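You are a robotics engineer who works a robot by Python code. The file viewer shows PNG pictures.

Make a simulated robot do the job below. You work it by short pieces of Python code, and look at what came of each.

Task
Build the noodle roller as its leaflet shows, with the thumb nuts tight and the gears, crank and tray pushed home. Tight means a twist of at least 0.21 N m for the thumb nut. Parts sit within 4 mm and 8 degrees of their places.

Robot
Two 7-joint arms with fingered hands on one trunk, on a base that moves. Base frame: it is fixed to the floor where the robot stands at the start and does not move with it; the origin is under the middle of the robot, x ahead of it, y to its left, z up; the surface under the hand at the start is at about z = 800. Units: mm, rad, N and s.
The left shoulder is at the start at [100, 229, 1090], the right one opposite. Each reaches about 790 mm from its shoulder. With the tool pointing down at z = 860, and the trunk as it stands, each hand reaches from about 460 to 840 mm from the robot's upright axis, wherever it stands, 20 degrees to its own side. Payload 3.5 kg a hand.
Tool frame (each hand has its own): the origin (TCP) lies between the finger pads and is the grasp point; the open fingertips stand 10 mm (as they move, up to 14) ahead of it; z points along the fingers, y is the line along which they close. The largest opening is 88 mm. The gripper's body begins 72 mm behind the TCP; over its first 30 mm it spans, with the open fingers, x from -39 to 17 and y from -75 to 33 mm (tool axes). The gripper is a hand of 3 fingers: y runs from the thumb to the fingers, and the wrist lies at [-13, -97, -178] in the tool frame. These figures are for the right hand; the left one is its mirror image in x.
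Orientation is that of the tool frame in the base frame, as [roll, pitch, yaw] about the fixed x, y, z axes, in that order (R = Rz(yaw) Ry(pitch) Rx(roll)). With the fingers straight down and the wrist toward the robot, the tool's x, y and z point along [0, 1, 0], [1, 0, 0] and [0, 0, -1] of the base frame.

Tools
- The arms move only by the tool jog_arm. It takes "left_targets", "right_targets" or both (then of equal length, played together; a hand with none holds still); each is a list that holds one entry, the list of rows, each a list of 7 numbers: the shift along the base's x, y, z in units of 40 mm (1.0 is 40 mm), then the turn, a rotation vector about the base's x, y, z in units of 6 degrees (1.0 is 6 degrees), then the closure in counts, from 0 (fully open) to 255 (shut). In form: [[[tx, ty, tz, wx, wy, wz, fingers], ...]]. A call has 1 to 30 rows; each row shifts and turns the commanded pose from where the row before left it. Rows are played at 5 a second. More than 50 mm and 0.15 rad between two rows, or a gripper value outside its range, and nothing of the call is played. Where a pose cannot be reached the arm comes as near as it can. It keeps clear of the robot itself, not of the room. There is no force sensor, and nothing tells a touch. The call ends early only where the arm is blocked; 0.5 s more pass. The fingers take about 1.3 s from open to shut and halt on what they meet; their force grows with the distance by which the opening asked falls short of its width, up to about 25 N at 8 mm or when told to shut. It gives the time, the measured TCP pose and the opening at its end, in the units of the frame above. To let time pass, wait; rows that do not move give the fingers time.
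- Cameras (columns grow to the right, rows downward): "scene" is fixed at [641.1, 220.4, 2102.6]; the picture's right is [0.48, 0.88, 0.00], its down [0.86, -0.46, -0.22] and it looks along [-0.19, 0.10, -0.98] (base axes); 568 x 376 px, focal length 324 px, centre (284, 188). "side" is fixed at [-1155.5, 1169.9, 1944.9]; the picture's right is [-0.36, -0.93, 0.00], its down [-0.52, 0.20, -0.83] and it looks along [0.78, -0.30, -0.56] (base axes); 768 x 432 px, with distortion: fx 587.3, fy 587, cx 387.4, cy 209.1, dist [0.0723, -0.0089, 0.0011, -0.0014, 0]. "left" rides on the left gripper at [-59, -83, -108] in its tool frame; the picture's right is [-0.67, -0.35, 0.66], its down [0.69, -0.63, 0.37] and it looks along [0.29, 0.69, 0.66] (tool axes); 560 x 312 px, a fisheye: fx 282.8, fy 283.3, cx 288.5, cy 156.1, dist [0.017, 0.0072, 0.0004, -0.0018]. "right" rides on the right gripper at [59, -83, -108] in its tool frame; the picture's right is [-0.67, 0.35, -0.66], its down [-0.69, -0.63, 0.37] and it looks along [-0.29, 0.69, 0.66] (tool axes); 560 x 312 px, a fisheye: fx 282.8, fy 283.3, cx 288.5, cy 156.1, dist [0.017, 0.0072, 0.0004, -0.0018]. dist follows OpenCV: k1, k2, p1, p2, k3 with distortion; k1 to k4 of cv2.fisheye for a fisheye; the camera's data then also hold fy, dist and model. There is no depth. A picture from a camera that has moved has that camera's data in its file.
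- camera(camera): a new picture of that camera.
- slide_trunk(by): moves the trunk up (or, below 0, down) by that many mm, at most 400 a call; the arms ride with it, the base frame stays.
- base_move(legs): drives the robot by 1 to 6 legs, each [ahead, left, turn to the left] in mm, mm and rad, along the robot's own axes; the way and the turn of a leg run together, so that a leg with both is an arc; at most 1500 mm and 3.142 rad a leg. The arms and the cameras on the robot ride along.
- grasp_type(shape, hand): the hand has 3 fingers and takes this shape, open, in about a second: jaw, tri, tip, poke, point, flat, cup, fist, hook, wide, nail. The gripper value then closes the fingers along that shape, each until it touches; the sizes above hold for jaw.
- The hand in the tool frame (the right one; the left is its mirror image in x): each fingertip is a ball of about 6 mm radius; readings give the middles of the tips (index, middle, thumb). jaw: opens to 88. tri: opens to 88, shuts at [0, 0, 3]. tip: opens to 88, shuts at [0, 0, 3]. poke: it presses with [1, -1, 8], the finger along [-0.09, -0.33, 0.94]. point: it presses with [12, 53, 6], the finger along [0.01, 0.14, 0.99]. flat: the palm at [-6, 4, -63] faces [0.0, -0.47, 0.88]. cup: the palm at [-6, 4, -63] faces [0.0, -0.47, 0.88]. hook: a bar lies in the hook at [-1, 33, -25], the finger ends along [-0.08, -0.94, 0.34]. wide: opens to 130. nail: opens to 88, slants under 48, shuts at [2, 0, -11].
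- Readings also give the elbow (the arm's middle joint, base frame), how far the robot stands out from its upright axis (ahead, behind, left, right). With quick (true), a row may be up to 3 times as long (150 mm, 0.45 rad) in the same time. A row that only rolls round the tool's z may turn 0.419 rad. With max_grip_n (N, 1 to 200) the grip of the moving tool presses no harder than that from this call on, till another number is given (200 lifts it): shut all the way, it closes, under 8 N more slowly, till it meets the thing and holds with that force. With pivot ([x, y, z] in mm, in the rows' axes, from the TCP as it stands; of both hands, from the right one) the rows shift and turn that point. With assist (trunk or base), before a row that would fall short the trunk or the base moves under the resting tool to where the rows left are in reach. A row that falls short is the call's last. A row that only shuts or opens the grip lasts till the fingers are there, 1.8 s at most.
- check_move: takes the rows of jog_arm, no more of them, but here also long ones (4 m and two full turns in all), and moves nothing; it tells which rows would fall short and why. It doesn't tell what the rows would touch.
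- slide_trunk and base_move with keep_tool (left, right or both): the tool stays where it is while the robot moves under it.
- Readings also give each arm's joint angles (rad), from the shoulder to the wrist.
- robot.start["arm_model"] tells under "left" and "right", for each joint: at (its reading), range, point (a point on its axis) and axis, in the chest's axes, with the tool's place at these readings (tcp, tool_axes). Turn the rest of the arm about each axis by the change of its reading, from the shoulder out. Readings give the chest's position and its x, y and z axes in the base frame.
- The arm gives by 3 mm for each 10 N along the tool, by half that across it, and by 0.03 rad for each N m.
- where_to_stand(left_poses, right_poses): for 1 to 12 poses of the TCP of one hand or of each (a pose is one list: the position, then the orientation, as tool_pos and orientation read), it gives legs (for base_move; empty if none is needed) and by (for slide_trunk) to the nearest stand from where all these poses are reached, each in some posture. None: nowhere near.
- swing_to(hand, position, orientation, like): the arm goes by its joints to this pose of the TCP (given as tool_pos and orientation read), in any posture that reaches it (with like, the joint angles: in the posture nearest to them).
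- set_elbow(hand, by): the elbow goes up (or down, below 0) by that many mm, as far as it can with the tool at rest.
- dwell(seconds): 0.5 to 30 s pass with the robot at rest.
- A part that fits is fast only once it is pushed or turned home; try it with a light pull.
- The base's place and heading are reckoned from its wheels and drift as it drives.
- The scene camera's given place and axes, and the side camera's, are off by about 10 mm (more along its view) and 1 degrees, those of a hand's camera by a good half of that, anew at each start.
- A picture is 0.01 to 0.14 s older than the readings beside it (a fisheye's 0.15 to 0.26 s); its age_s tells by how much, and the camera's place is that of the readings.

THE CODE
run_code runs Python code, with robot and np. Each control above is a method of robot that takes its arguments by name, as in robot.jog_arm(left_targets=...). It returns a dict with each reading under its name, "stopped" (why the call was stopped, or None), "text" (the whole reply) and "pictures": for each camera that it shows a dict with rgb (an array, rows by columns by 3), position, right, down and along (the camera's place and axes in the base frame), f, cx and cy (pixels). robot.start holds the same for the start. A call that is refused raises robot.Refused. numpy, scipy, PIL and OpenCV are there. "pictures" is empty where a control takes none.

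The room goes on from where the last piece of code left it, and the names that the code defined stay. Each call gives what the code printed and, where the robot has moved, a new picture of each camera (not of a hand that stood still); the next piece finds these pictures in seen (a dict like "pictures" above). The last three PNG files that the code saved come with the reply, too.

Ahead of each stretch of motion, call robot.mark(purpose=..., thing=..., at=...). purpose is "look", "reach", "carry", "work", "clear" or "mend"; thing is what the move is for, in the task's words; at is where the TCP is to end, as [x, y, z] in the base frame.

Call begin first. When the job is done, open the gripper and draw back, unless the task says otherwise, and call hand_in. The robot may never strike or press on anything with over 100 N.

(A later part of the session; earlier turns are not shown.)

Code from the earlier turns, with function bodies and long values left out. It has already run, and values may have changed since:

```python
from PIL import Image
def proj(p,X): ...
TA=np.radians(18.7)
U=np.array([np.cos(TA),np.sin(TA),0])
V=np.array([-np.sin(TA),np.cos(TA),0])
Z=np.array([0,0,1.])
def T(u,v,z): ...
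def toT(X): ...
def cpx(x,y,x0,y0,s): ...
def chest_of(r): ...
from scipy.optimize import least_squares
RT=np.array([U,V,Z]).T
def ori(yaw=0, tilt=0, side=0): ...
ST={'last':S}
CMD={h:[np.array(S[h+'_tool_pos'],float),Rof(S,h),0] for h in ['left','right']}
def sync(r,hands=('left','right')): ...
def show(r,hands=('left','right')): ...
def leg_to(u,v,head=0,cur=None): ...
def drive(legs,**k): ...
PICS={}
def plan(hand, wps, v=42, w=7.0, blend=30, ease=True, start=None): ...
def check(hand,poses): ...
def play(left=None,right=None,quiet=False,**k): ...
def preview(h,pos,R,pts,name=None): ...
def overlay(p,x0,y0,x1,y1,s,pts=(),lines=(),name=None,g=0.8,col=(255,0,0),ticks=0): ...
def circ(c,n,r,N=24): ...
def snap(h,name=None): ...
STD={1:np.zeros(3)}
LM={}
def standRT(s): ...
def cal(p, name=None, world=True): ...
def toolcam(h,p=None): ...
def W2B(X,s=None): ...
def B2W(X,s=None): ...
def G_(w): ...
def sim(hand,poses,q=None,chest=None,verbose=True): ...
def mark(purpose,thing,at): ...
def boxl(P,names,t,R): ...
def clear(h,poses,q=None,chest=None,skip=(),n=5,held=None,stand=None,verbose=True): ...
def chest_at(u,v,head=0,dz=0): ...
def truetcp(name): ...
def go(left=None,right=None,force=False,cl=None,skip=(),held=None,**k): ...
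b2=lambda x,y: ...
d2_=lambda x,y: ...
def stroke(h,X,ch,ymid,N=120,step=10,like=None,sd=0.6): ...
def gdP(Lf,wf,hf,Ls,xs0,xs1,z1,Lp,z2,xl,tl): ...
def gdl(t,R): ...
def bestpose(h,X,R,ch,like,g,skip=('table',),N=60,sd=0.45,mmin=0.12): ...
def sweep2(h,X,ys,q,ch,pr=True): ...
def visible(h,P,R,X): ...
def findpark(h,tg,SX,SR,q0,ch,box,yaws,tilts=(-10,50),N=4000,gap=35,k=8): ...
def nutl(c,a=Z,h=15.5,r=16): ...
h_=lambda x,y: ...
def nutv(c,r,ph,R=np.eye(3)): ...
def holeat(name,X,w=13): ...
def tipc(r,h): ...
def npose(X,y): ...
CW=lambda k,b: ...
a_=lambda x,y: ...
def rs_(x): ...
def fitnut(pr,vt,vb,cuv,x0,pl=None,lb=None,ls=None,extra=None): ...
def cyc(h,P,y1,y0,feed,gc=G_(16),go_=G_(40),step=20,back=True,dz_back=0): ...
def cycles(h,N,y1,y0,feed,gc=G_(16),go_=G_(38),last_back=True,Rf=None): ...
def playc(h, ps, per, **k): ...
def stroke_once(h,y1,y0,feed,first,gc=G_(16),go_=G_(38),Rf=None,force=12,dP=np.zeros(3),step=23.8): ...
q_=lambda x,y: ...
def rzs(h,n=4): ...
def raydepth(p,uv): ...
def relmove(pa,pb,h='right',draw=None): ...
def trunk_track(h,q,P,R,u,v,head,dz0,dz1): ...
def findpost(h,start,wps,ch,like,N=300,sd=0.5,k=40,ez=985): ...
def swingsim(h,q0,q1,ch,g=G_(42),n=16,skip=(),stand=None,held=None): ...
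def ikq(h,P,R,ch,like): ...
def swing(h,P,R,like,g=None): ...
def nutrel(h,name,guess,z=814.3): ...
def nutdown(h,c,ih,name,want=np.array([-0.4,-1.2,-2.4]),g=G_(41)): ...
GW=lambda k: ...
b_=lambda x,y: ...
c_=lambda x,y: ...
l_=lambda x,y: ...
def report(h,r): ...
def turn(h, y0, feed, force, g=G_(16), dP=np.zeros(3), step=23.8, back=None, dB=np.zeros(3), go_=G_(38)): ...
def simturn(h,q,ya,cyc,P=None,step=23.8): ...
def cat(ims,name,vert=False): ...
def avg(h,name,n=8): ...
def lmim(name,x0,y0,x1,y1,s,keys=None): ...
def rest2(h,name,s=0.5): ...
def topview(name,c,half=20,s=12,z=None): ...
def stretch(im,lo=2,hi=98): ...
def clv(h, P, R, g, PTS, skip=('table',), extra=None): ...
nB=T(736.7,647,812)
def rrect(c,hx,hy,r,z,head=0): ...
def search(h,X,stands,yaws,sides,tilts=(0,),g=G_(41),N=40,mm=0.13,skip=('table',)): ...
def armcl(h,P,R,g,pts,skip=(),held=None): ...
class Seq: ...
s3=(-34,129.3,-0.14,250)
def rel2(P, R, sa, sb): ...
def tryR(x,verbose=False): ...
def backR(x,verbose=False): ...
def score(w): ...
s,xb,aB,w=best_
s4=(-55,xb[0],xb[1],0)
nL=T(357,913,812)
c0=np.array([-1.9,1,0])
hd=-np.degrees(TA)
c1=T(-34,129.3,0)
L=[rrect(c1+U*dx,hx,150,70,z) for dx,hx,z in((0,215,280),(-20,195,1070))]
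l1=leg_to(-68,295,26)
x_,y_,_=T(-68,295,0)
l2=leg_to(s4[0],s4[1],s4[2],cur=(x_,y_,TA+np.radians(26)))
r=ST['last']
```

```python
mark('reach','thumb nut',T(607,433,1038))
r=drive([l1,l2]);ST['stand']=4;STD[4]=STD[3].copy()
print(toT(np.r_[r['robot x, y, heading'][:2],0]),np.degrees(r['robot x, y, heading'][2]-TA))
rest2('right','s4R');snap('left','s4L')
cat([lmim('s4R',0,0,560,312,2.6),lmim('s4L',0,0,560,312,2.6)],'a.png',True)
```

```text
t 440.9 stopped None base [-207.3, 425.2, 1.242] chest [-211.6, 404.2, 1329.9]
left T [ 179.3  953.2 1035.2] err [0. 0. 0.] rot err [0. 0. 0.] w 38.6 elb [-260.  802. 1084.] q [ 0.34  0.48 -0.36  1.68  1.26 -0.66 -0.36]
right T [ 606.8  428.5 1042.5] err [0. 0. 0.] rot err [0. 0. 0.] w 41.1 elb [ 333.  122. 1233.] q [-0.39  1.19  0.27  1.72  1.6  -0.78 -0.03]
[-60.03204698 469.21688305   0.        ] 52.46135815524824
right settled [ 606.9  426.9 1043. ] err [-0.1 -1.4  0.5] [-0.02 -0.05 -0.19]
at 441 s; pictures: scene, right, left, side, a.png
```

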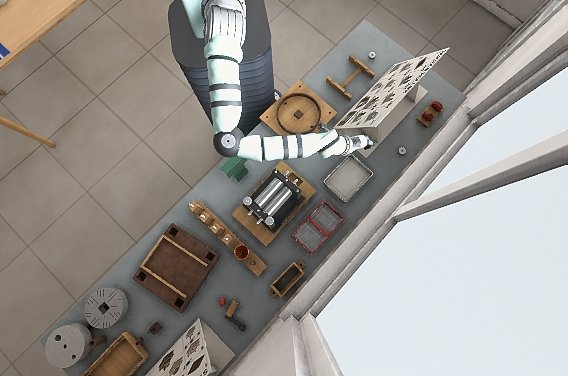

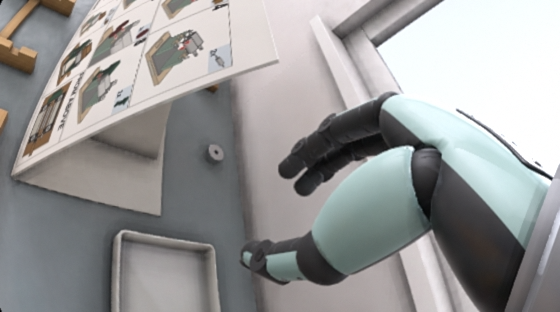

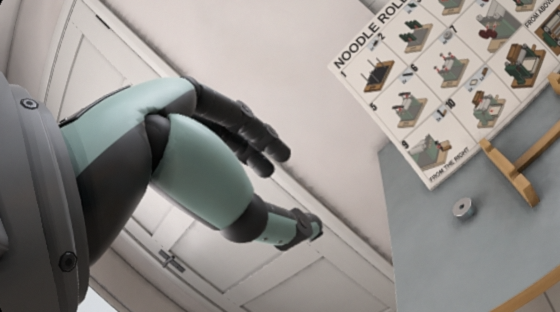

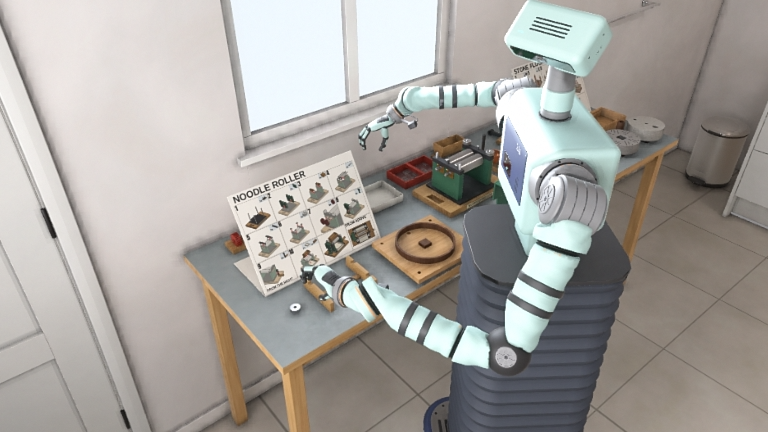

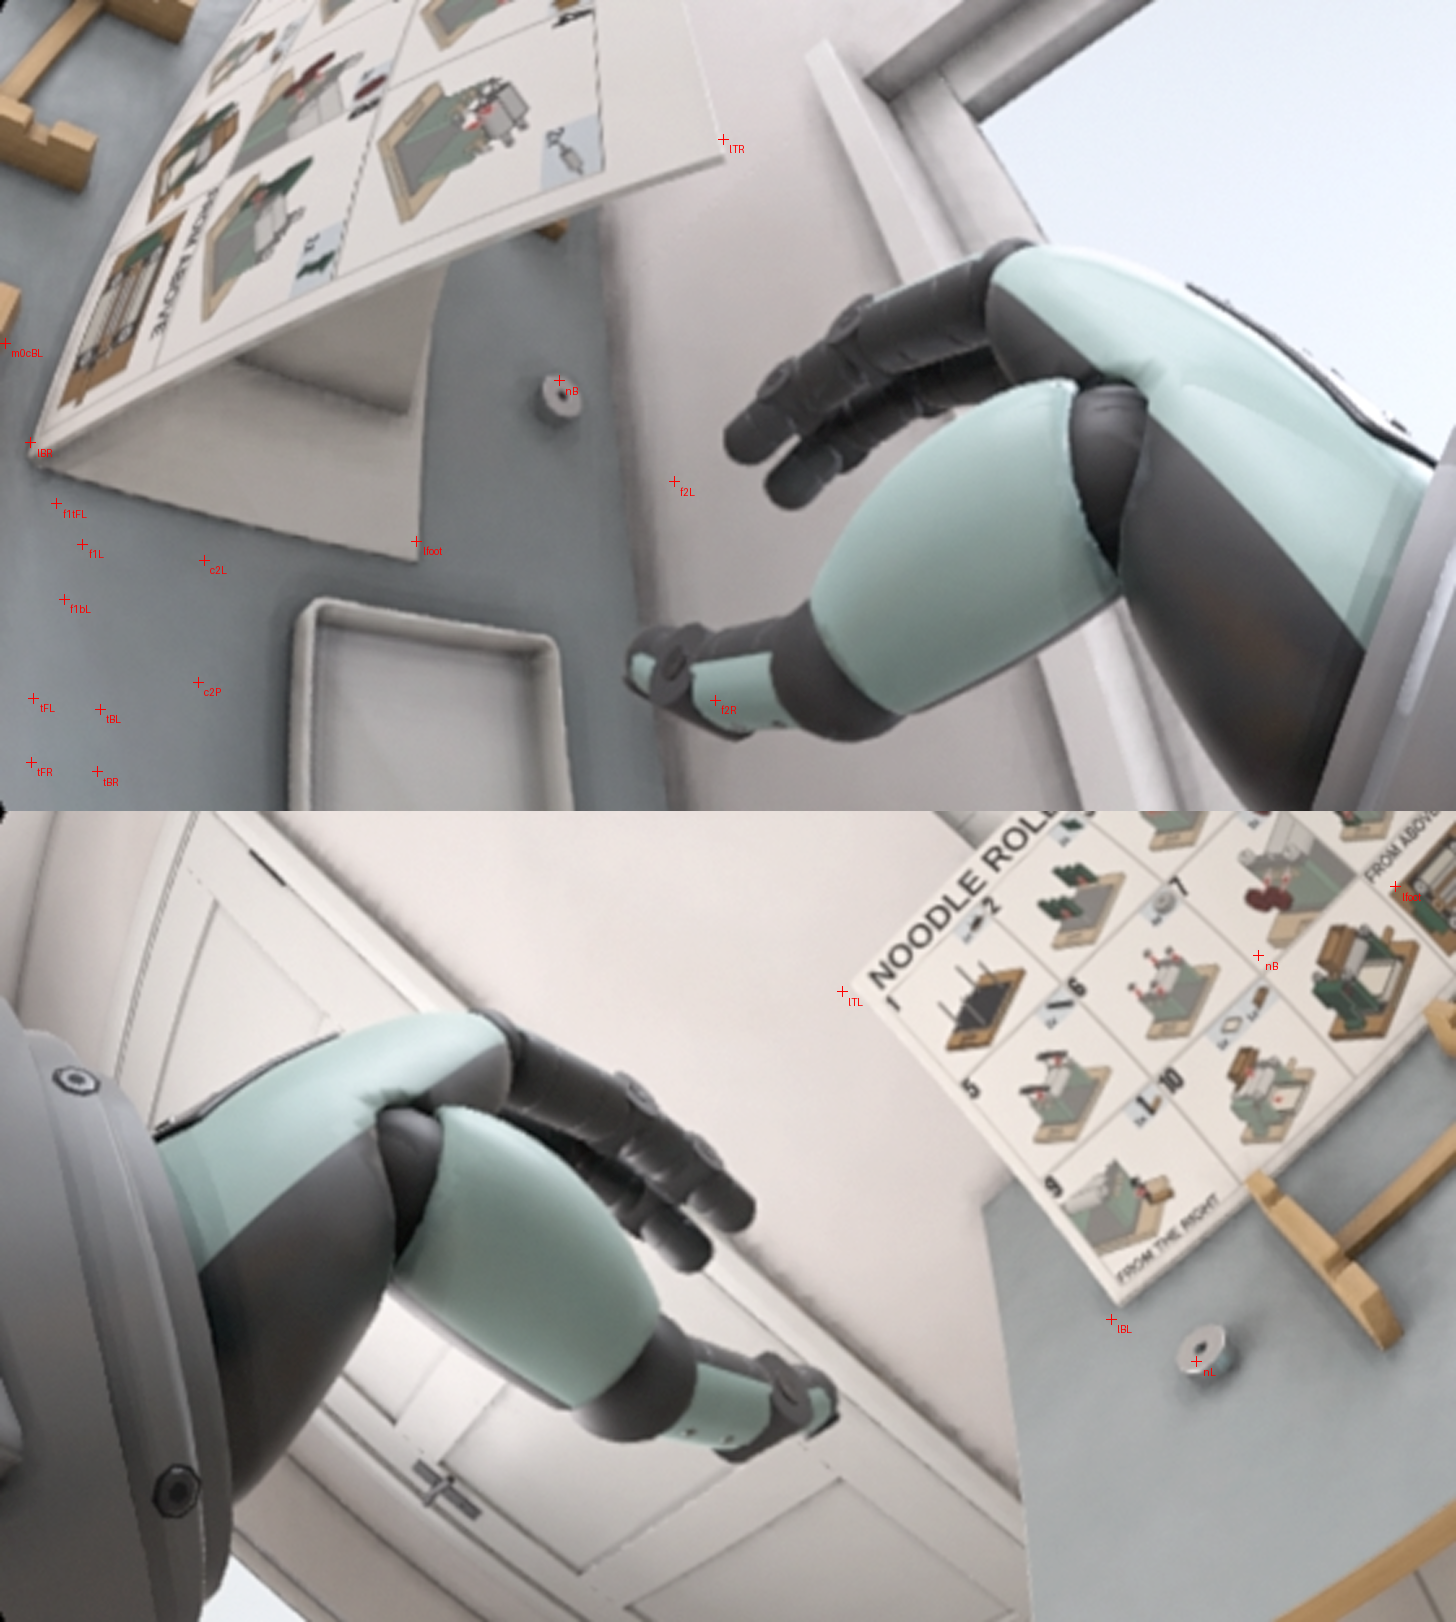

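```python
def fitstand(s,obs,x0=None):
    # obs: {picture: {landmark or point: uv}}
    def rs_(x):
        STD[s]=x;return np.concatenate([(proj(cal(n),[LM[k] if isinstance(k,str) else np.array(k) for k in ob])-np.array(list(ob.values()))).ravel() for n,ob in obs.items()])
    o=least_squares(rs_,STD[s] if x0 is None else x0,x_scale=[1,1,.002],loss='soft_l1',f_scale=1.0);rs_(o.x)
    print('stand',s,toT(np.r_[o.x[:2],0]).round(1),np.degrees(o.x[2]).round(2),o.fun.round(1))
pk=lambda x,y,s=2.6,y0=0:np.array([(x+.5)/s-.5,(y-y0+.5)/s-.5])
fitstand(4,{'s4R':{'lBR':pk(29,456),'lfoot':pk(417,559),'nB':pk(562,395),'lTR':pk(725,156)},'s4L':{'lTL':pk(850,985,y0=811),'lBL':pk(1118,1303,y0=811),'nL':pk(1200,1348,y0=811)}})
print({k:toT(LM[k]).round(1) for k in('lBR','lfoot','nB','lTR','lTL','lBL','nL')})
L=[[T(u_,v_,z_) for v_ in(300,500,700,920)] for u_,z_ in((812,800),(792,800),(777,1028),(777,1050),(812,1028))]+[[T(640,607,806),T(570,607,1003)]]
overlay(cal('s4R'),100,0,460,312,4,lines=L,pts={k:LM[k] for k in('lBR','lfoot','nB','lTR')},name='a.png')
```

```text
stand 4 [6.6 6.5 0. ] 0.91 [-1.  -0.4 -0.3 -0.4 -0.   0.1  1.1  1.   0.3 -0.8 -0.6  2.   0.   0.7]
{'lBR': array([454.6, 529.4, 804.1]), 'lfoot': array([647.5, 526.8, 802.4]), 'nB': array([737.1, 646.6, 816. ]), 'lTR': array([ 607.8,  526.2, 1065. ]), 'lTL': array([ 607.9,  946.1, 1065.7]), 'lBL': array([459. , 949.5, 805.2]), 'nL': array([358.1, 913.5, 816.2])}
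at 441 s; pictures: a.png
```

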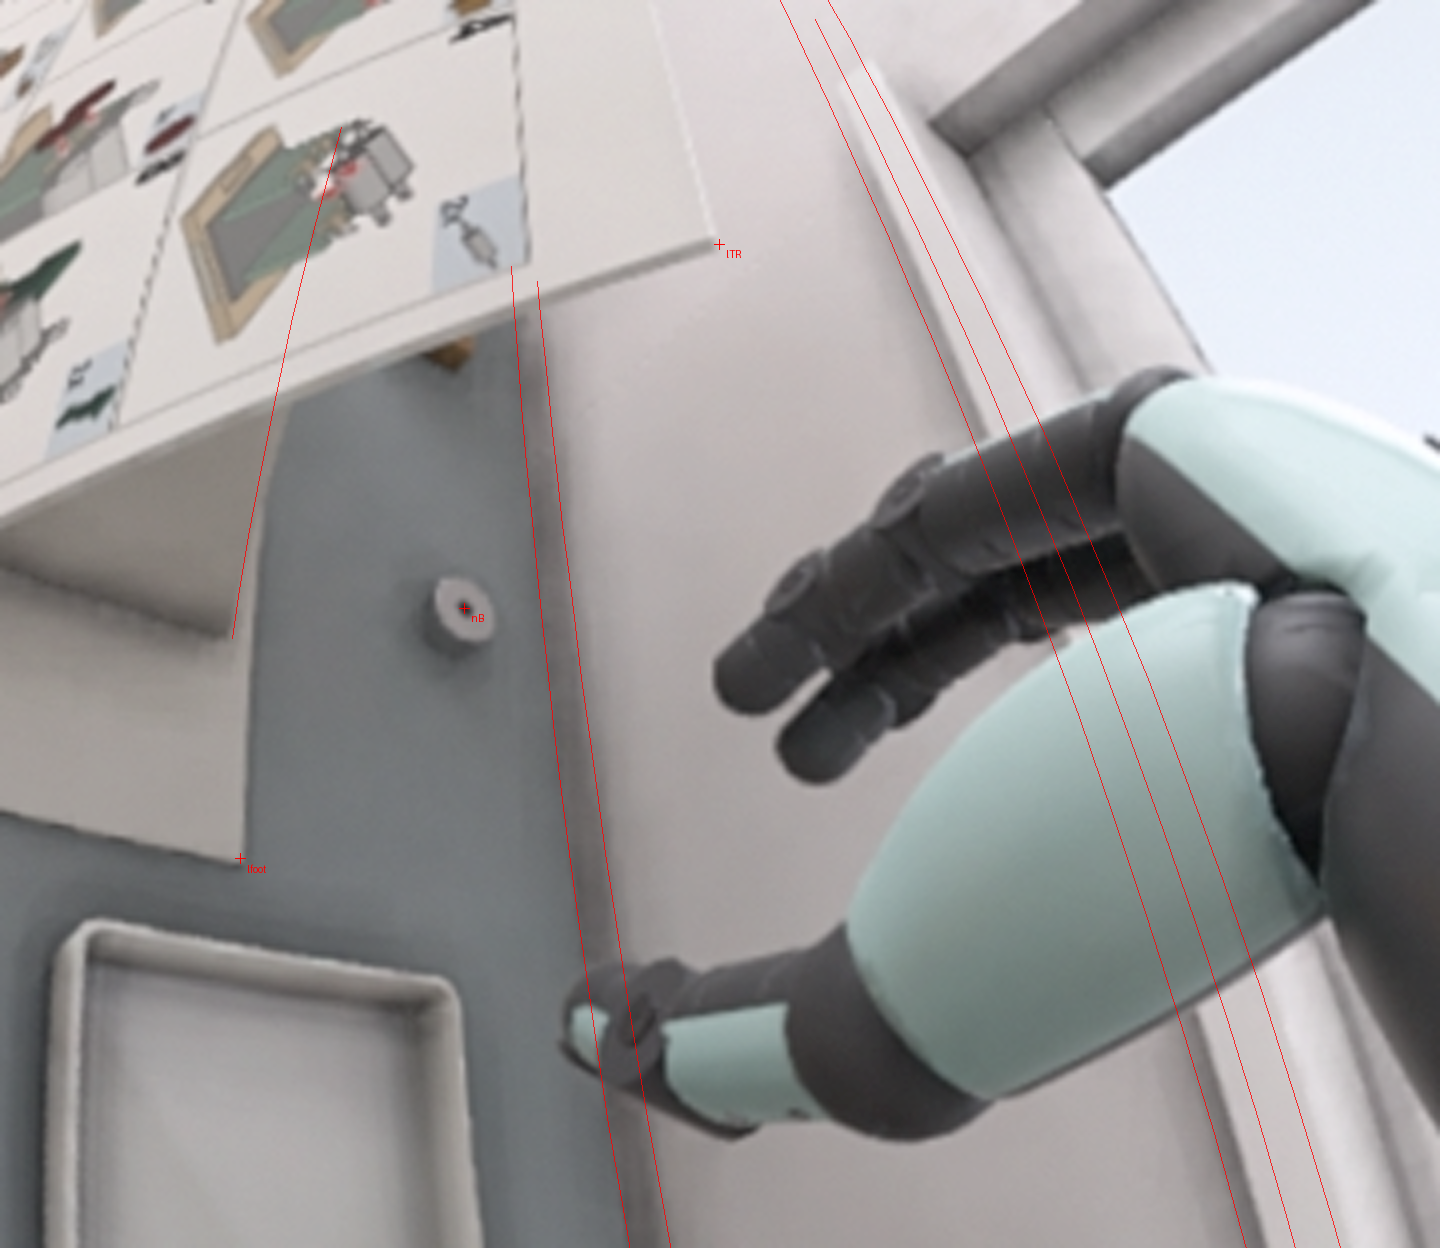

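```python
r=robot.slide_trunk(by=-250,keep_tool='both');ST['last']=r;show(r);print(r['stopped'],r['trunk travel left (down, up)']);sync(r)
def chW(r=None):
    cp_,cR=chest_of(r or ST['last']);R,t=standRT(ST['stand']);return R@cp_+t,R@cR
def RB(R): return standRT(ST['stand'])[0].T@R
yaw,side=xb[7],xb[8];RnB=RB(ori(yaw,0,side));cy,ct_=xb[5],xb[6]
wR=[(W2B(T(660,430,950)),RB(ori((cy+yaw)/2,ct_/2,side)),None),(W2B(T(728,520,872)),RnB,None),(W2B(T(736.7,647,845)),RnB,None)]
pR=plan('right',wR);sim('right',pR);clear('right',pR)
pR2=plan('right',wR+[(W2B(nB),RnB,None)]);sim('right',pR2);clear('right',pR2,skip=('table',))
nLh=T(358,913.5,845);RnL=RB(ori(25))
pL=plan('left',[(W2B(nLh+Z*50),RnL,G_(41)),(W2B(nLh),RnL,None)]);sim('left',pL);clear('left',pL)
```

```text
t 445.8 stopped None base [-207.2, 425.1, 1.242] chest [-188.4, 469.0, 1071.5]
left T [ 180.1  951.5 1035.7] err [ 0.8 -1.7  0.5] rot err [ 0.2  -0.14 -0.  ] w 38.6 elb [-207.  953.  917.] q [ 0.88  0.78 -0.11  2.25  1.38 -1.36  0.66]
right T [ 605.7  428.2 1043.7] err [-1.1 -0.2  1.2] rot err [ 0.1  -0.06 -0.17] w 41.1 elb [ 352.  135. 1080.] q [-0.75  1.33  1.39  1.87  2.17 -1.37  0.28]
None [-154.0, 301.0]
right ok rows 10 min margin 0.41 j1 row 0 err 0.0 camgap 100 max dq 0.69 elbow zmin 1024 end elb [ 491.  357. 1024.] q [ 0.89  1.33 -0.54  1.11  1.85 -1.1   0.19]
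  clear: [('leaflet', (24, 'fore', 9)), ('sill', (27, 'wrist', 6)), ('wall', (28, 'palm', 9)), ('table', (35, 'fing', 9)), ('gusR', (35, 'cam', 9))]
right ok rows 11 min margin 0.41 j1 row 0 err 0.0 camgap 100 max dq 0.78 elbow zmin 1010 end elb [ 490.  360. 1010.] q [ 0.86  1.29 -0.56  1.08  1.83 -1.03  0.14]
  clear: [('gusR', (24, 'cam', 10)), ('sill', (27, 'wrist', 6)), ('leaflet', (28, 'fore', 9)), ('wall', (28, 'palm', 10)), ('tray', (38, 'thumb', 6))]
left NOT OK rows 8 min margin 0.31 j4 row 0 err 0.0 camgap 102 max dq 0.21 elbow zmin 919 end elb [-10. 903. 943.] q [ 1.31  0.27 -0.74  1.38  1.09 -1.63  1.06]
  clear: [('table', (36, 'fing', 7)), ('cradleL', (62, 'thumb', 7)), ('leaflet', (69, 'fing', 7)), ('cradle', (71, 'thumb', 7)), ('leaffoot', (71, 'fing', 7))]
at 446 s; pictures: scene, side
```

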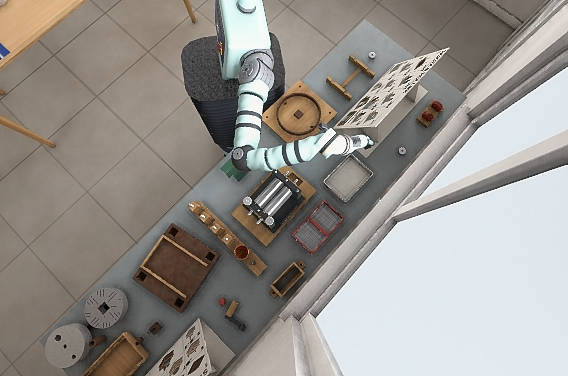

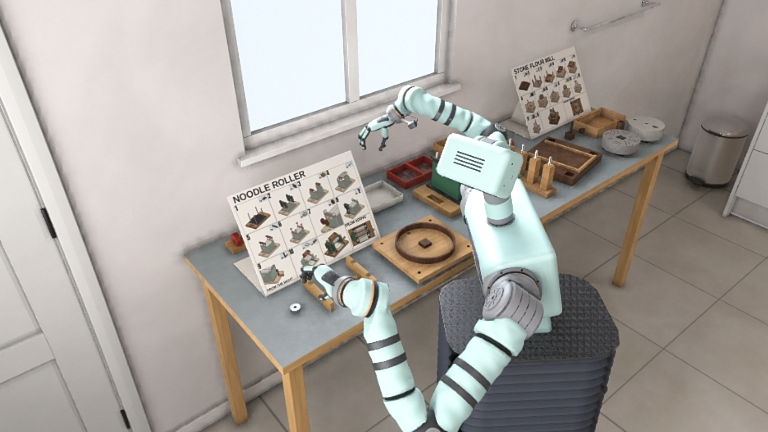

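```python
mark('reach','thumb nut',W2B(T(722,510,880)))
wR=[(W2B(T(655,430,955)),RB(ori((cy+yaw)/2,ct_/2,side)),None),(W2B(T(720,510,880)),RnB,None)]
pR=plan('right',wR,v=24)
pL=plan('left',[(W2B(nLh+Z*50),RnL,G_(41)),(W2B(nLh),RnL,None)],v=34)
sim('right',pR);clear('right',pR);clear('left',pL);print(check('right',pR)[:100],check('left',pL)[:100])
r=play(left=pL,right=pR)
pR2=plan('right',[(W2B(T(734,600,850)),RnB,None),(W2B(T(737,646.6,845)),RnB,None),(W2B(nB),RnB,None)],v=25);sim('right',pR2);clear('right',pR2,skip=('table',))
rest2('right','nBa');snap('left','nLa')
```

```text
right ok rows 11 min margin 0.38 j5 row 9 err 0.1 camgap 100 max dq 0.59 elbow zmin 1074 end elb [ 454.  254. 1112.] q [ 0.2   1.77 -0.23  1.34  2.35 -0.87 -0.13]
  clear: [('sill', (32, 'wrist', 10)), ('tray', (46, 'thumb', 10)), ('wall', (47, 'palm', 10)), ('leaflet', (52, 'cam', 10)), ('table', (70, 'fing', 10))]
  clear: [('table', (36, 'fing', 9)), ('cradleL', (62, 'thumb', 9)), ('leaflet', (69, 'fing', 9)), ('cradle', (71, 'thumb', 9)), ('leaffoot', (71, 'fing', 9))]
every row is in reach
right fingertips at the last pose, as now bent (base frame): [[526.0, 730.0, 8 every row is in reach
left fingertips at the last pose, as now bent (base frame): [[74.0, 992.0, 840
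t 449.1 stopped None base [-207.2, 425.1, 1.242] chest [-187.6, 470.9, 1070.7]
left T [364.1 910.5 845.9] err [0.7 1.4 0.9] rot err [-0.08  0.19  0.25] w 40.6 elb [ -5. 906. 943.] q [ 1.31  0.28 -0.74  1.4   1.1  -1.66  1.08]
right T [719.2 498.5 877.6] err [ 0.2 -1.4 -2.4] rot err [-0.1   0.21 -0.05] w 41.1 elb [ 445.  248. 1117.] q [ 0.12  1.79 -0.18  1.35  2.39 -0.85 -0.16]
right ok rows 9 min margin 0.58 j5 row 0 err 0.0 camgap 100 max dq 0.16 elbow zmin 1008 end elb [ 490.  359. 1008.] q [ 0.85  1.3  -0.54  1.09  1.82 -1.04  0.15]
  clear: [('gusR', (24, 'cam', 8)), ('leaflet', (28, 'fore', 6)), ('wall', (28, 'palm', 8)), ('sill', (30, 'wrist', 2)), ('tray', (40, 'thumb', 1))]
right settled [721.8 507.3 876.7] err [ 1.8 -2.8 -3.3] [-0.17  0.08 -0.05]
at 450 s; pictures: scene, right, left, side
```

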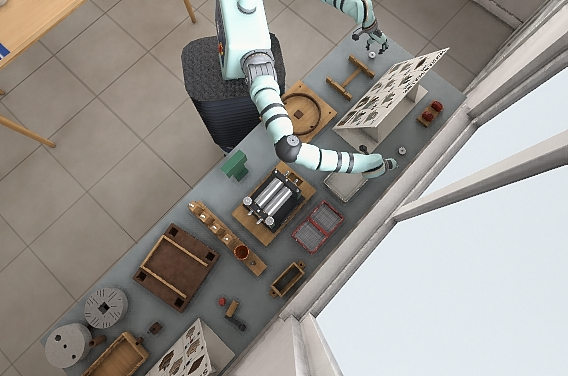

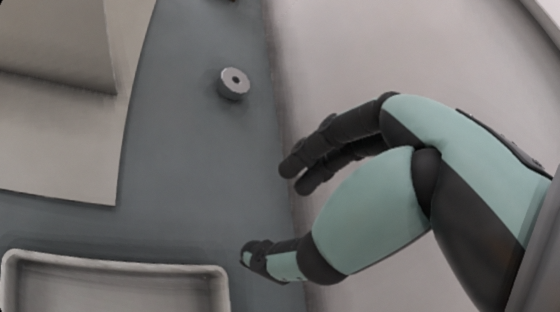

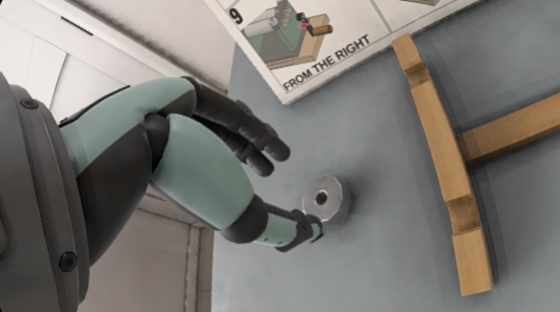

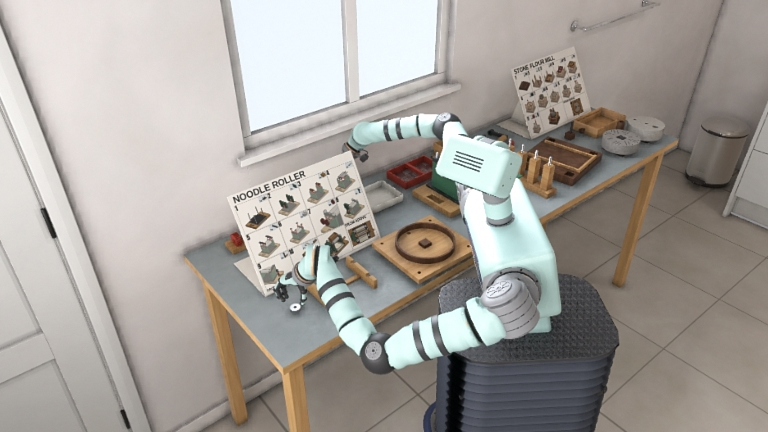

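```python
cB_,ihB=nutrel('right','nBa',LM['nB'])
mark('reach','thumb nut',W2B(nB))
pR2=plan('right',[(W2B(T(733,600,851)),RnB,None),(W2B(cB_*[1,1,0]+Z*844),RnB,None)],v=26)
go(right=pR2,cl=20)
rest2('right','nBb');snap('left','nLb')
cB_,ihB=nutrel('right','nBb',cB_);cL_,ihL=nutrel('left','nLb',LM['nL'])
cat([overlay(cal('nBb'),150,0,400,300,3,pts=[cB_]),overlay(cal('nLb'),200,60,450,300,3,pts=[cL_])],'a.png')
```

```text
nBa hole [235.5  79.4] 33 world [738.3 645.9 814.3] in hand [ 63.4 121.8  67.4]
right ok rows 7 min margin 0.59 j5 row 0 err 0.0 camgap 100 max dq 0.16 elbow zmin 1023 end elb [ 493.  356. 1023.] q [ 0.89  1.34 -0.53  1.11  1.85 -1.1   0.19]
  clear: [('leaflet', (26, 'fore', 6)), ('wall', (26, 'palm', 6)), ('sill', (28, 'wrist', 6)), ('table', (34, 'fing', 6))]
t 451.5 stopped None base [-207.2, 425.1, 1.242] chest [-187.4, 471.0, 1070.6]
right T [739.6 632.9 844.5] err [ 0.1 -2.7  0.5] rot err [-0.1   0.21 -0.05] w 41.1 elb [ 485.  346. 1024.] q [ 0.87  1.35 -0.52  1.12  1.86 -1.11  0.19]
right settled [740.1 644.7 843.6] err [ 1.8 -1.3 -0.4] [-0.01  0.12  0.01]
nBb hole [248.6 218. ] 123 world [738.2 647.2 814.3] in hand [ 0.6  0.9 29.5]
nLb hole [320.8 198.2] 99 world [359.5 911.7 814.3] in hand [-3.2  0.2 29.5]
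at 452 s; pictures: scene, right, side, a.png
```

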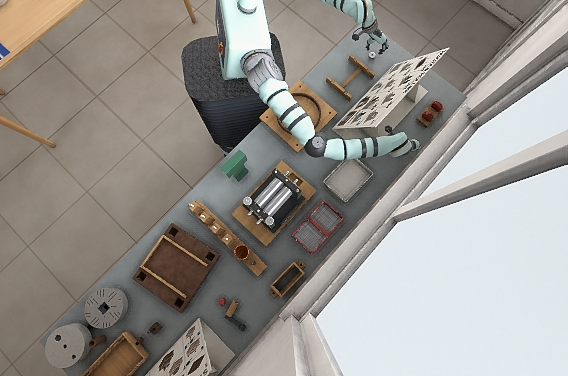

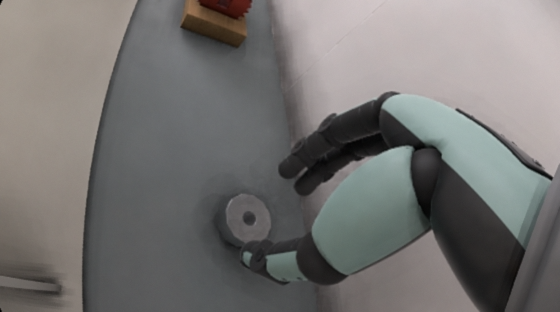

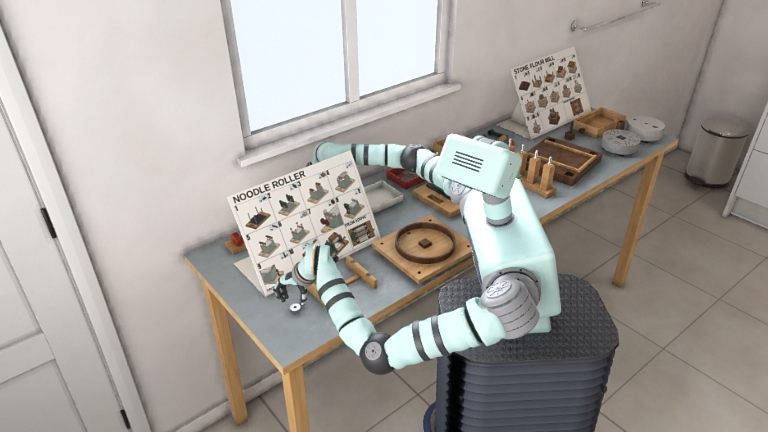

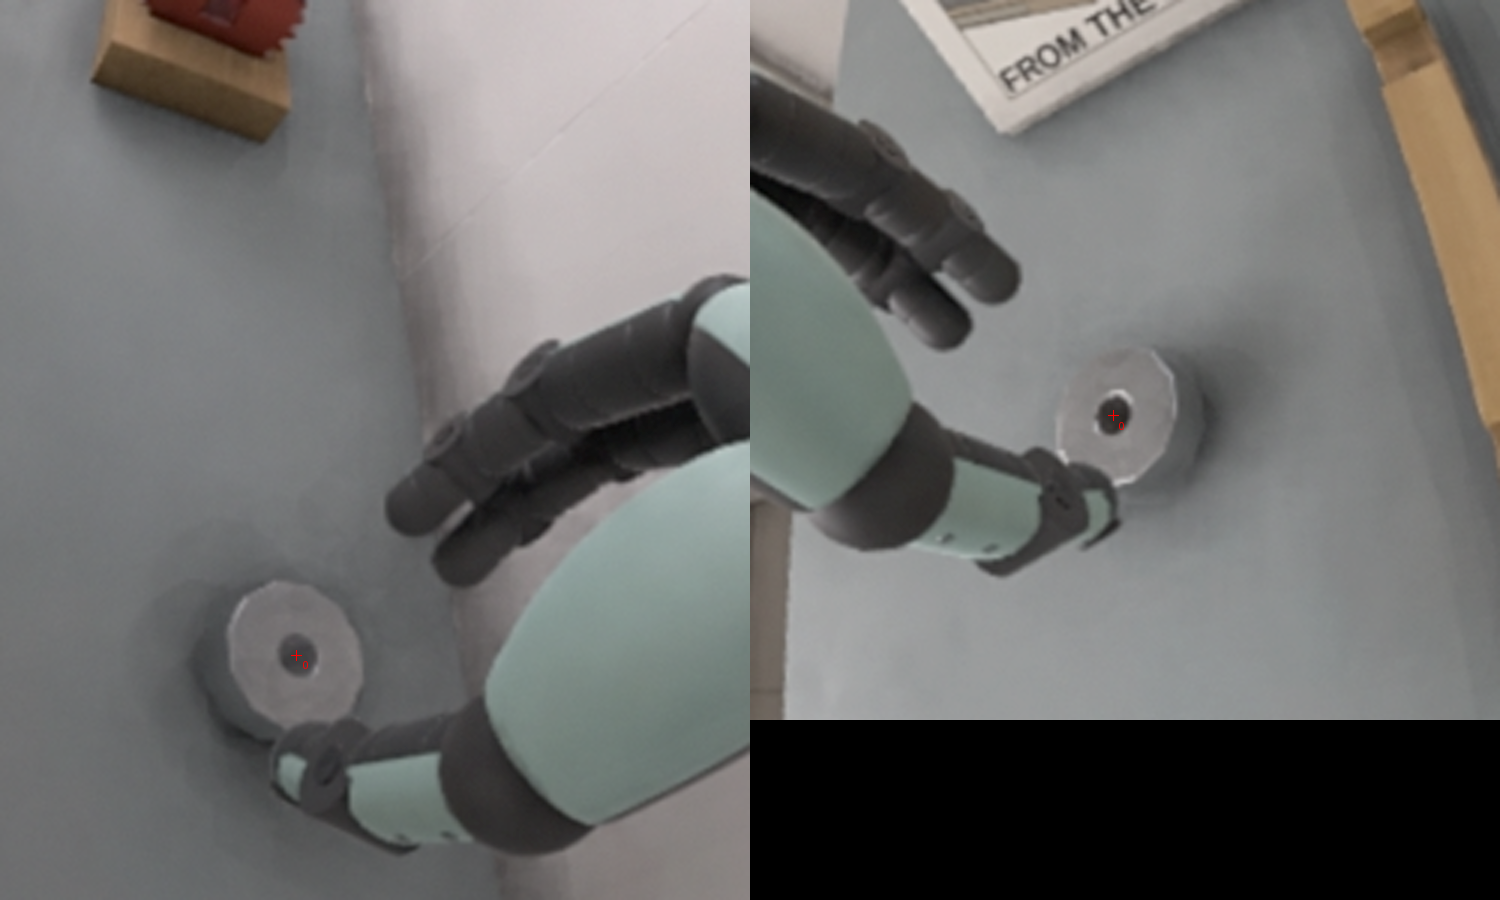

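```python
avg('right','nBb',6);avg('left','nLb',6)
cat([stretch(overlay(cal('nBb'),212,186,280,254,11,ticks=10)),stretch(overlay(cal('nLb'),290,168,358,236,11,ticks=10))],'a.png')
```

```text
at 452 s; pictures: a.png
```

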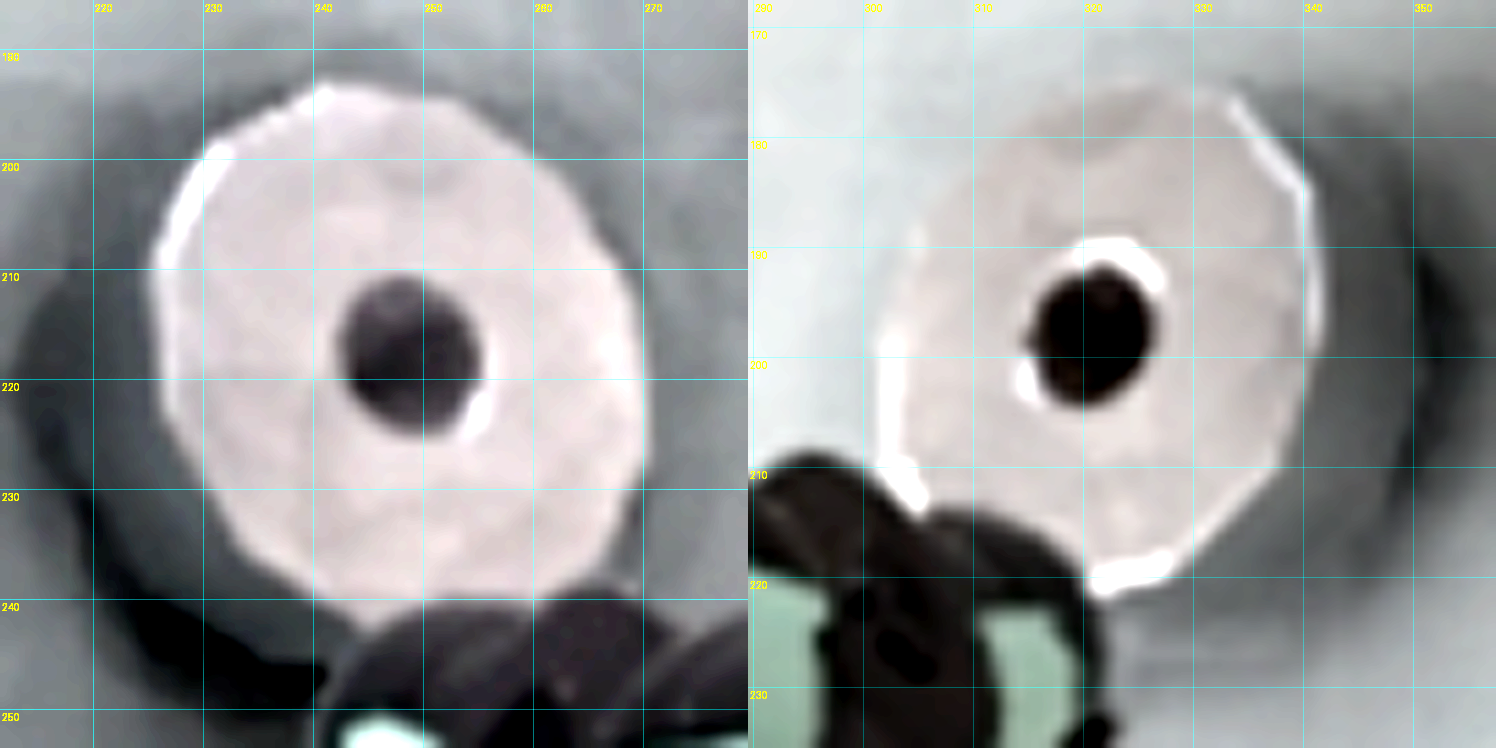

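```python
print(toolcam('left')['position'].round(1),toolcam('right')['position'].round(1))
def vfit(name,verts,x0,y0,s,xoff,c0,huv):
    p=cal(name);uv=np.array([cpx(x-xoff,y,x0,y0,s) for x,y in verts]);best_=None
    for ph in(0,10,20):
        def rs_(x):
            P_=proj(p,nutv(T(*x[:3]),15.03,x[3]));D=uv[:,None]-P_[None];j=np.linalg.norm(D,axis=2).argmin(1)
            return np.r_[D[np.arange(len(uv)),j].ravel(),(proj(p,T(*x[:3]))[0]-huv)*0.7]
        o=least_squares(rs_,np.r_[toT(c0),ph])
        if best_ is None or o.cost<best_.cost: best_=o
    c=T(*best_.x[:3]);Pt,Rt=truetcp(name);ih=Rt.T@(c-Pt);print(name,best_.x.round(1),'rms',best_.fun.std().round(2),'in hand',ih.round(1));return c,ih
c1,i1=vfit('nBb',[(325,80),(455,98),(560,175),(628,288),(652,440),(605,555),(238,545),(163,405),(150,262),(207,143)],212,186,11,0,cB_,np.array([248.6,218.]))
c2,i2=vfit('nLb',[(1235,90),(1313,185),(1322,322),(1280,467),(1175,572),(878,462),(880,325),(1110,85),(1010,125)],290,168,11,748,cL_,np.array([320.8,198.2]))
for h,n in(('left','nLb'),('right','nBb')):
    Pt,Rt=truetcp(n);F=np.array(PICS[n]['r'][h+'_fingertips']);print(h,proj(cal(n),F@Rt.T+Pt).round(0).tolist())
```

```text
[ -54.1  -94.2 -104.5] [  56.   -79.4 -103.3]
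nBb [737.3 647.  816.   13.7] rms 0.35 in hand [ 1.3  0.2 27.9]
nLb [359.4 911.3 815.2  14.9] rms 0.6 in hand [-3.6 -0.1 28.6]
left [[281.0, 155.0], [263.0, 169.0], [309.0, 229.0]]
right [[288.0, 169.0], [304.0, 185.0], [255.0, 251.0]]
at 452 s; pictures: none, as the robot has not moved
```

```python
want={'right':np.array([-0.4,-1.2,-2.4]),'left':np.array([0.4,-1.2,-2.4])}
IH={'right':np.array([1.0,0.5,28.7]),'left':np.array([-3.4,0,29.0])};ps={}
for h in IH:
    P,R0,g=CMD[h];tg=P+R0@(IH[h]-want[h]);ps[h]=plan(h,[(tg+Z*10,R0,G_(41)),(tg,R0,G_(41))],v=16,blend=5);clear(h,ps[h],skip=('table',));print(toT(B2W(tg)).round(1))
mark('reach','thumb nut',ps['right'][-1][0])
play(**ps)
rest2('right','nBc');snap('left','nLc');avg('right','nBc',5);avg('left','nLc',5)
cB_,ihB=nutrel('right','nBc',cB_);cL_,ihL=nutrel('left','nLc',cL_)
cat([stretch(overlay(cal('nBc'),245,160,325,250,9,ticks=10)),stretch(overlay(cal('nLc'),245,145,325,235,9,ticks=10))],'a.png')
```

```text
clear: [('gusR', (24, 'cam', 2)), ('leaflet', (27, 'fore', 0)), ('wall', (27, 'palm', 0)), ('sill', (30, 'wrist', 0)), ('leaffoot', (63, 'thumb', 2))]
[736.1 649.6 813.1]
  clear: [('leaflet', (53, 'fing', 2)), ('cradleL', (53, 'thumb', 2)), ('leaffoot', (55, 'fing', 2)), ('cradle', (60, 'thumb', 2)), ('cradleR', (136, 'cam', 2))]
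[360.7 910.6 813.6]
t 453.6 stopped None base [-207.2, 425.1, 1.242] chest [-187.4, 471.0, 1070.6]
left T [366.1 907.9 812.9] err [ 0.   1.7 -0.7] rot err [0.02 0.23 0.19] w 40.6 elb [ -8. 898. 931.] q [ 1.27  0.26 -0.77  1.37  1.03 -1.57  1.05]
right T [740.  637.5 813.2] err [ 2.7 -1.8  0.1] rot err [ 0.03  0.18 -0.06] w 41.1 elb [ 483.  354. 1009.] q [ 0.85  1.3  -0.52  1.09  1.82 -1.05  0.15]
right settled [738.  649.  813.3] err [ 1.9 -0.7  0.1] [-0.02  0.09  0.07]
nBc hole [282.3 210.1] 163 world [737.4 647.5 814.3] in hand [-0.3 -1.6 -1.1]
nLc hole [283.1 188. ] 118 world [360.6 913.3 814.3] in hand [ 0.7  0.1 -0.9]
at 454 s; pictures: scene, right, left, side, a.png
```

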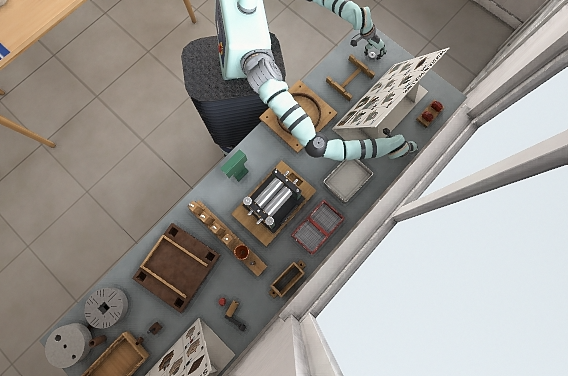

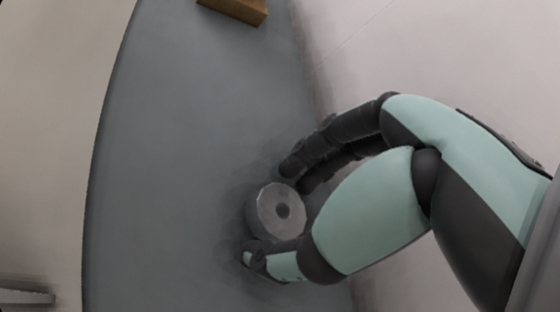

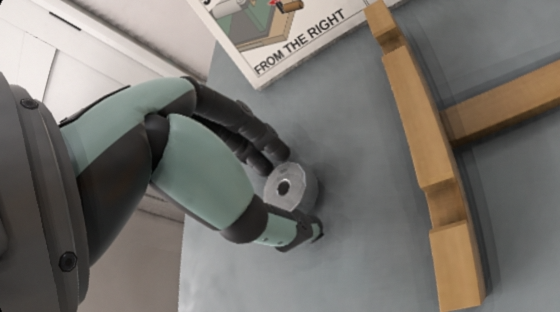

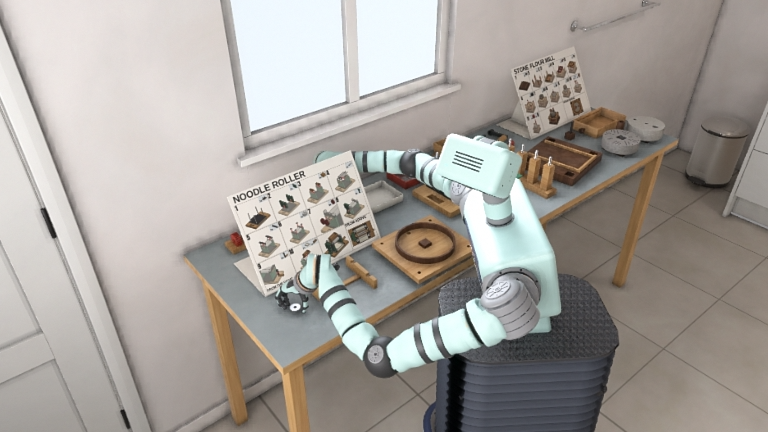

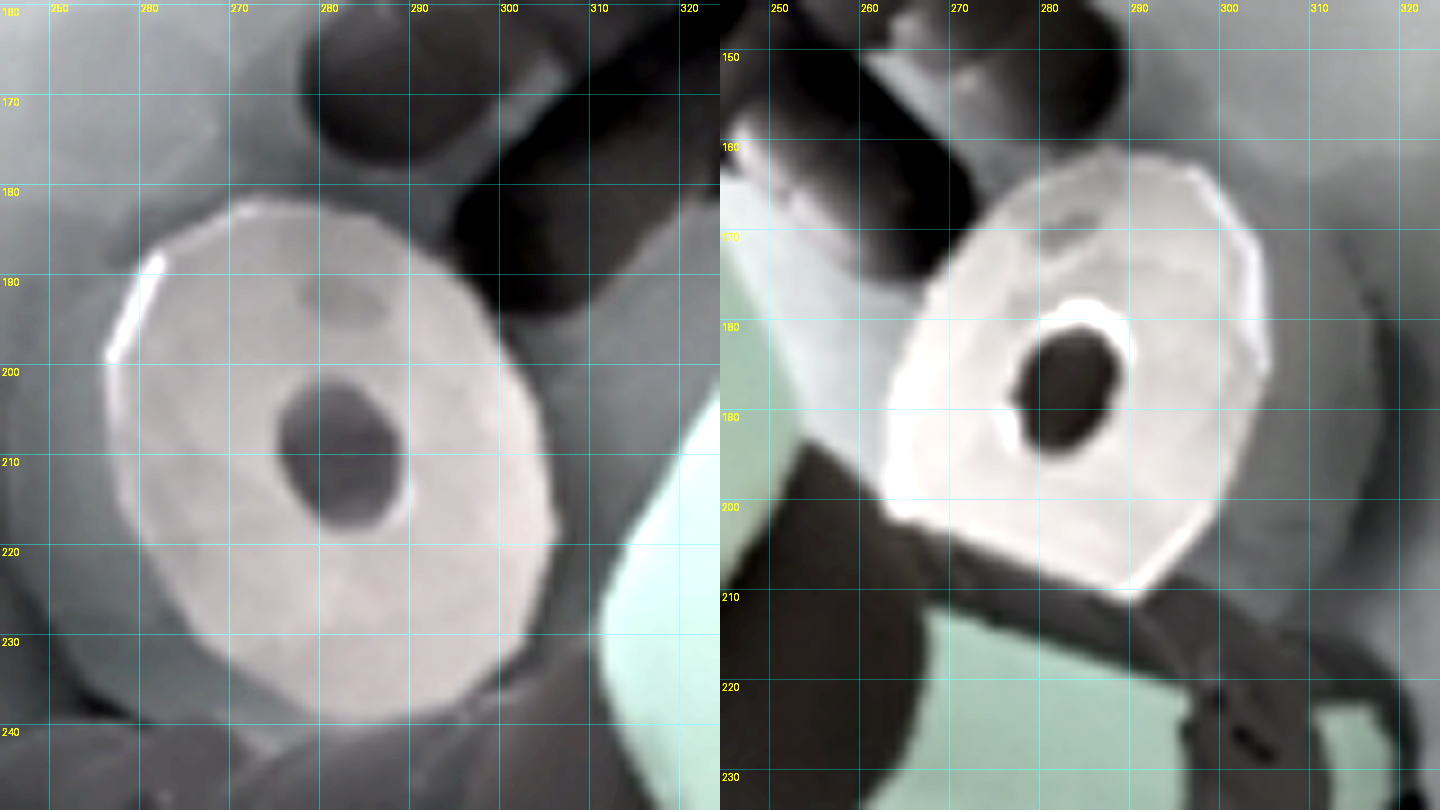

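```python
c1,i1=vfit('nBc',[(252,198),(375,215),(470,282),(537,400),(558,527),(522,650),(200,640),(118,500),(105,358),(155,255),(438,712)],245,160,9,0,cB_,np.array([282.3,210.1]))
c2,i2=vfit('nLc',[(1200,165),(1262,248),(1270,370),(1222,500),(1110,148),(1010,190),(932,290),(888,400)],245,145,9,720,cL_,np.array([283.1,188.]))
IH={'right':(i1+ihB)/2,'left':(i2+ihL)/2};ps={}
for h in IH:
    P,R0,g=CMD[h];d=(IH[h]-want[h])*[1,0.7,0.7];print(h,d.round(1));ps[h]=[(P+R0@d,R0,g),(P+R0@d,R0,255)] if (abs(d[0])>0.9 or abs(d[2])>1.2) else [(P,R0,255)]
if len(ps['left'])!=len(ps['right']):
    for h in ps:
        if len(ps[h])==1: ps[h]=[tuple(CMD[h])]+ps[h]
r=play(**ps,max_grip_n=10)
for h in IH: print(h,r[h+'_fingertips'],tipc(r,h))
```

```text
nBc [736.3 647.1 816.1  13.6] rms 0.43 in hand [ 0.5 -2.6 -2.8]
nLc [359.9 911.9 815.9  15.8] rms 0.31 in hand [-0.3 -1.2 -2.5]
right [ 0.5 -0.6  0.3]
left [-0.2  0.5  0.5]
t 455.8 stopped None base [-207.2, 425.1, 1.242] chest [-187.4, 471.1, 1070.6]
left T [366.1 907.9 812.9] err [ 0.1  1.8 -0.7] rot err [0.1  0.33 0.37] w 20.8 elb [ -8. 898. 931.] q [ 1.27  0.26 -0.77  1.37  1.03 -1.57  1.05]
right T [739.9 637.3 812.8] err [ 2.6 -2.  -0.3] rot err [ 0.03  0.18 -0.06] w 23.2 elb [ 483.  354. 1009.] q [ 0.85  1.3  -0.52  1.09  1.82 -1.05  0.15]
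right [[5.5, 18.5, 2.3], [-9.5, 17.0, 3.0], [0.1, -19.1, 2.8]] (array([-0.2,  0.1]), 19.2)
left [[-6.3, 15.2, 3.4], [10.0, 16.6, 3.1], [-0.3, -20.5, 3.0]] (array([ 3.3, -1.5]), 19.3)
at 456 s; pictures: scene, right, left, side
```

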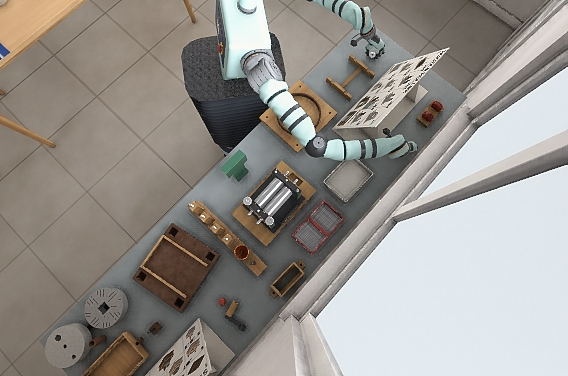

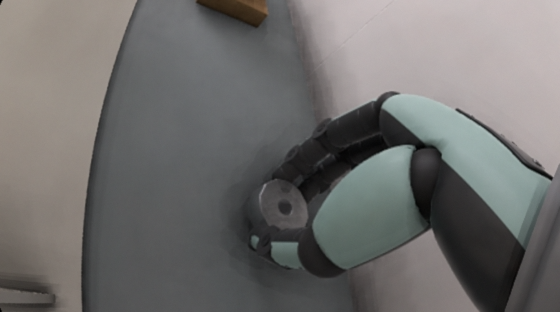

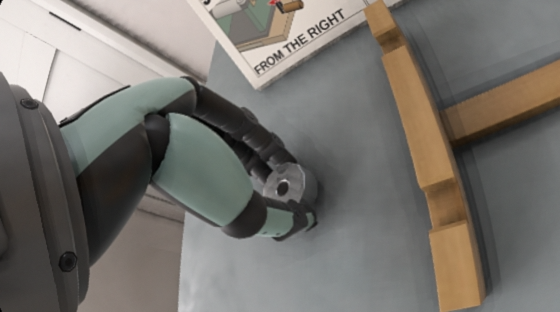

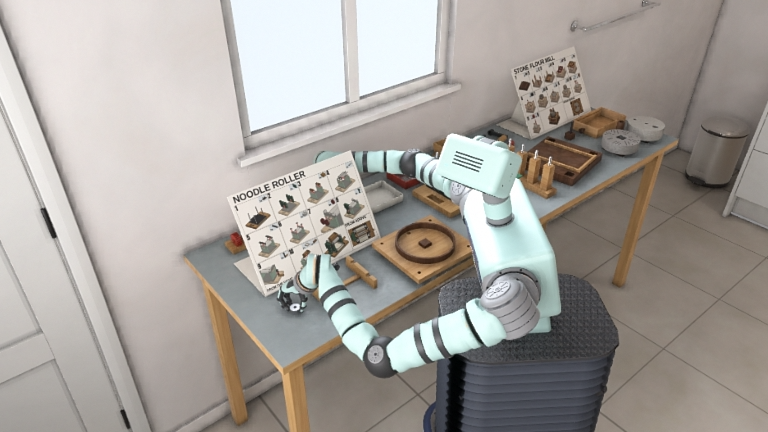

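```python
gearl=[circ(T(721,v_,843),V,25,24) for v_ in(830,845,895,910)]+[boxl(T(720,866,810),[27,66,10],RT)[0]] if False else [circ(T(721,v_,843),V,25,24) for v_ in(830,845,895,910)]
ims=[]
for X,tl,yw in((T(737,647,845),14,yaw),(T(738,630,845),18,60),(T(738,640,850),22,62)):
    R=RB(ori(yw,tl,side));ps=plan('right',[(CMD['right'][0]+Z*20,None,None),(W2B(X),R,None)],v=20,w=5);sim('right',ps);clear('right',ps,skip=('table',))
    ims.append(Image.fromarray(preview('right',X,ori(yw,tl,side),gearl)))
cat(ims,'a.png')
```

```text
right ok rows 5 min margin 1.05 j5 row 0 err 0.0 camgap 100 max dq 0.13 elbow zmin 1012 end elb [ 481.  312. 1016.] q [ 0.63  1.4  -0.4   1.31  1.73 -0.71  0.14]
  clear: [('gusR', (14, 'cam', 4)), ('leaflet', (29, 'fore', 0)), ('wall', (29, 'palm', 0)), ('sill', (35, 'wrist', 0)), ('pinL', (71, 'upper', 4))]
right ok rows 6 min margin 0.91 j5 row 5 err 0.0 camgap 100 max dq 0.12 elbow zmin 1003 end elb [ 473.  298. 1003.] q [ 0.5   1.37 -0.24  1.28  1.95 -0.71 -0.2 ]
  clear: [('gusR', (25, 'cam', 2)), ('leaflet', (29, 'fore', 0)), ('wall', (29, 'palm', 0)), ('sill', (35, 'wrist', 0)), ('pinL', (53, 'upper', 5))]
right ok rows 7 min margin 0.88 j5 row 6 err 0.0 camgap 100 max dq 0.12 elbow zmin 991 end elb [471. 300. 991.] q [ 0.49  1.32 -0.18  1.27  1.98 -0.69 -0.3 ]
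  clear: [('gusR', (25, 'cam', 3)), ('leaflet', (29, 'fore', 0)), ('wall', (29, 'palm', 0)), ('sill', (35, 'wrist', 1)), ('capL', (49, 'upper', 6))]
at 456 s; pictures: a.png
```

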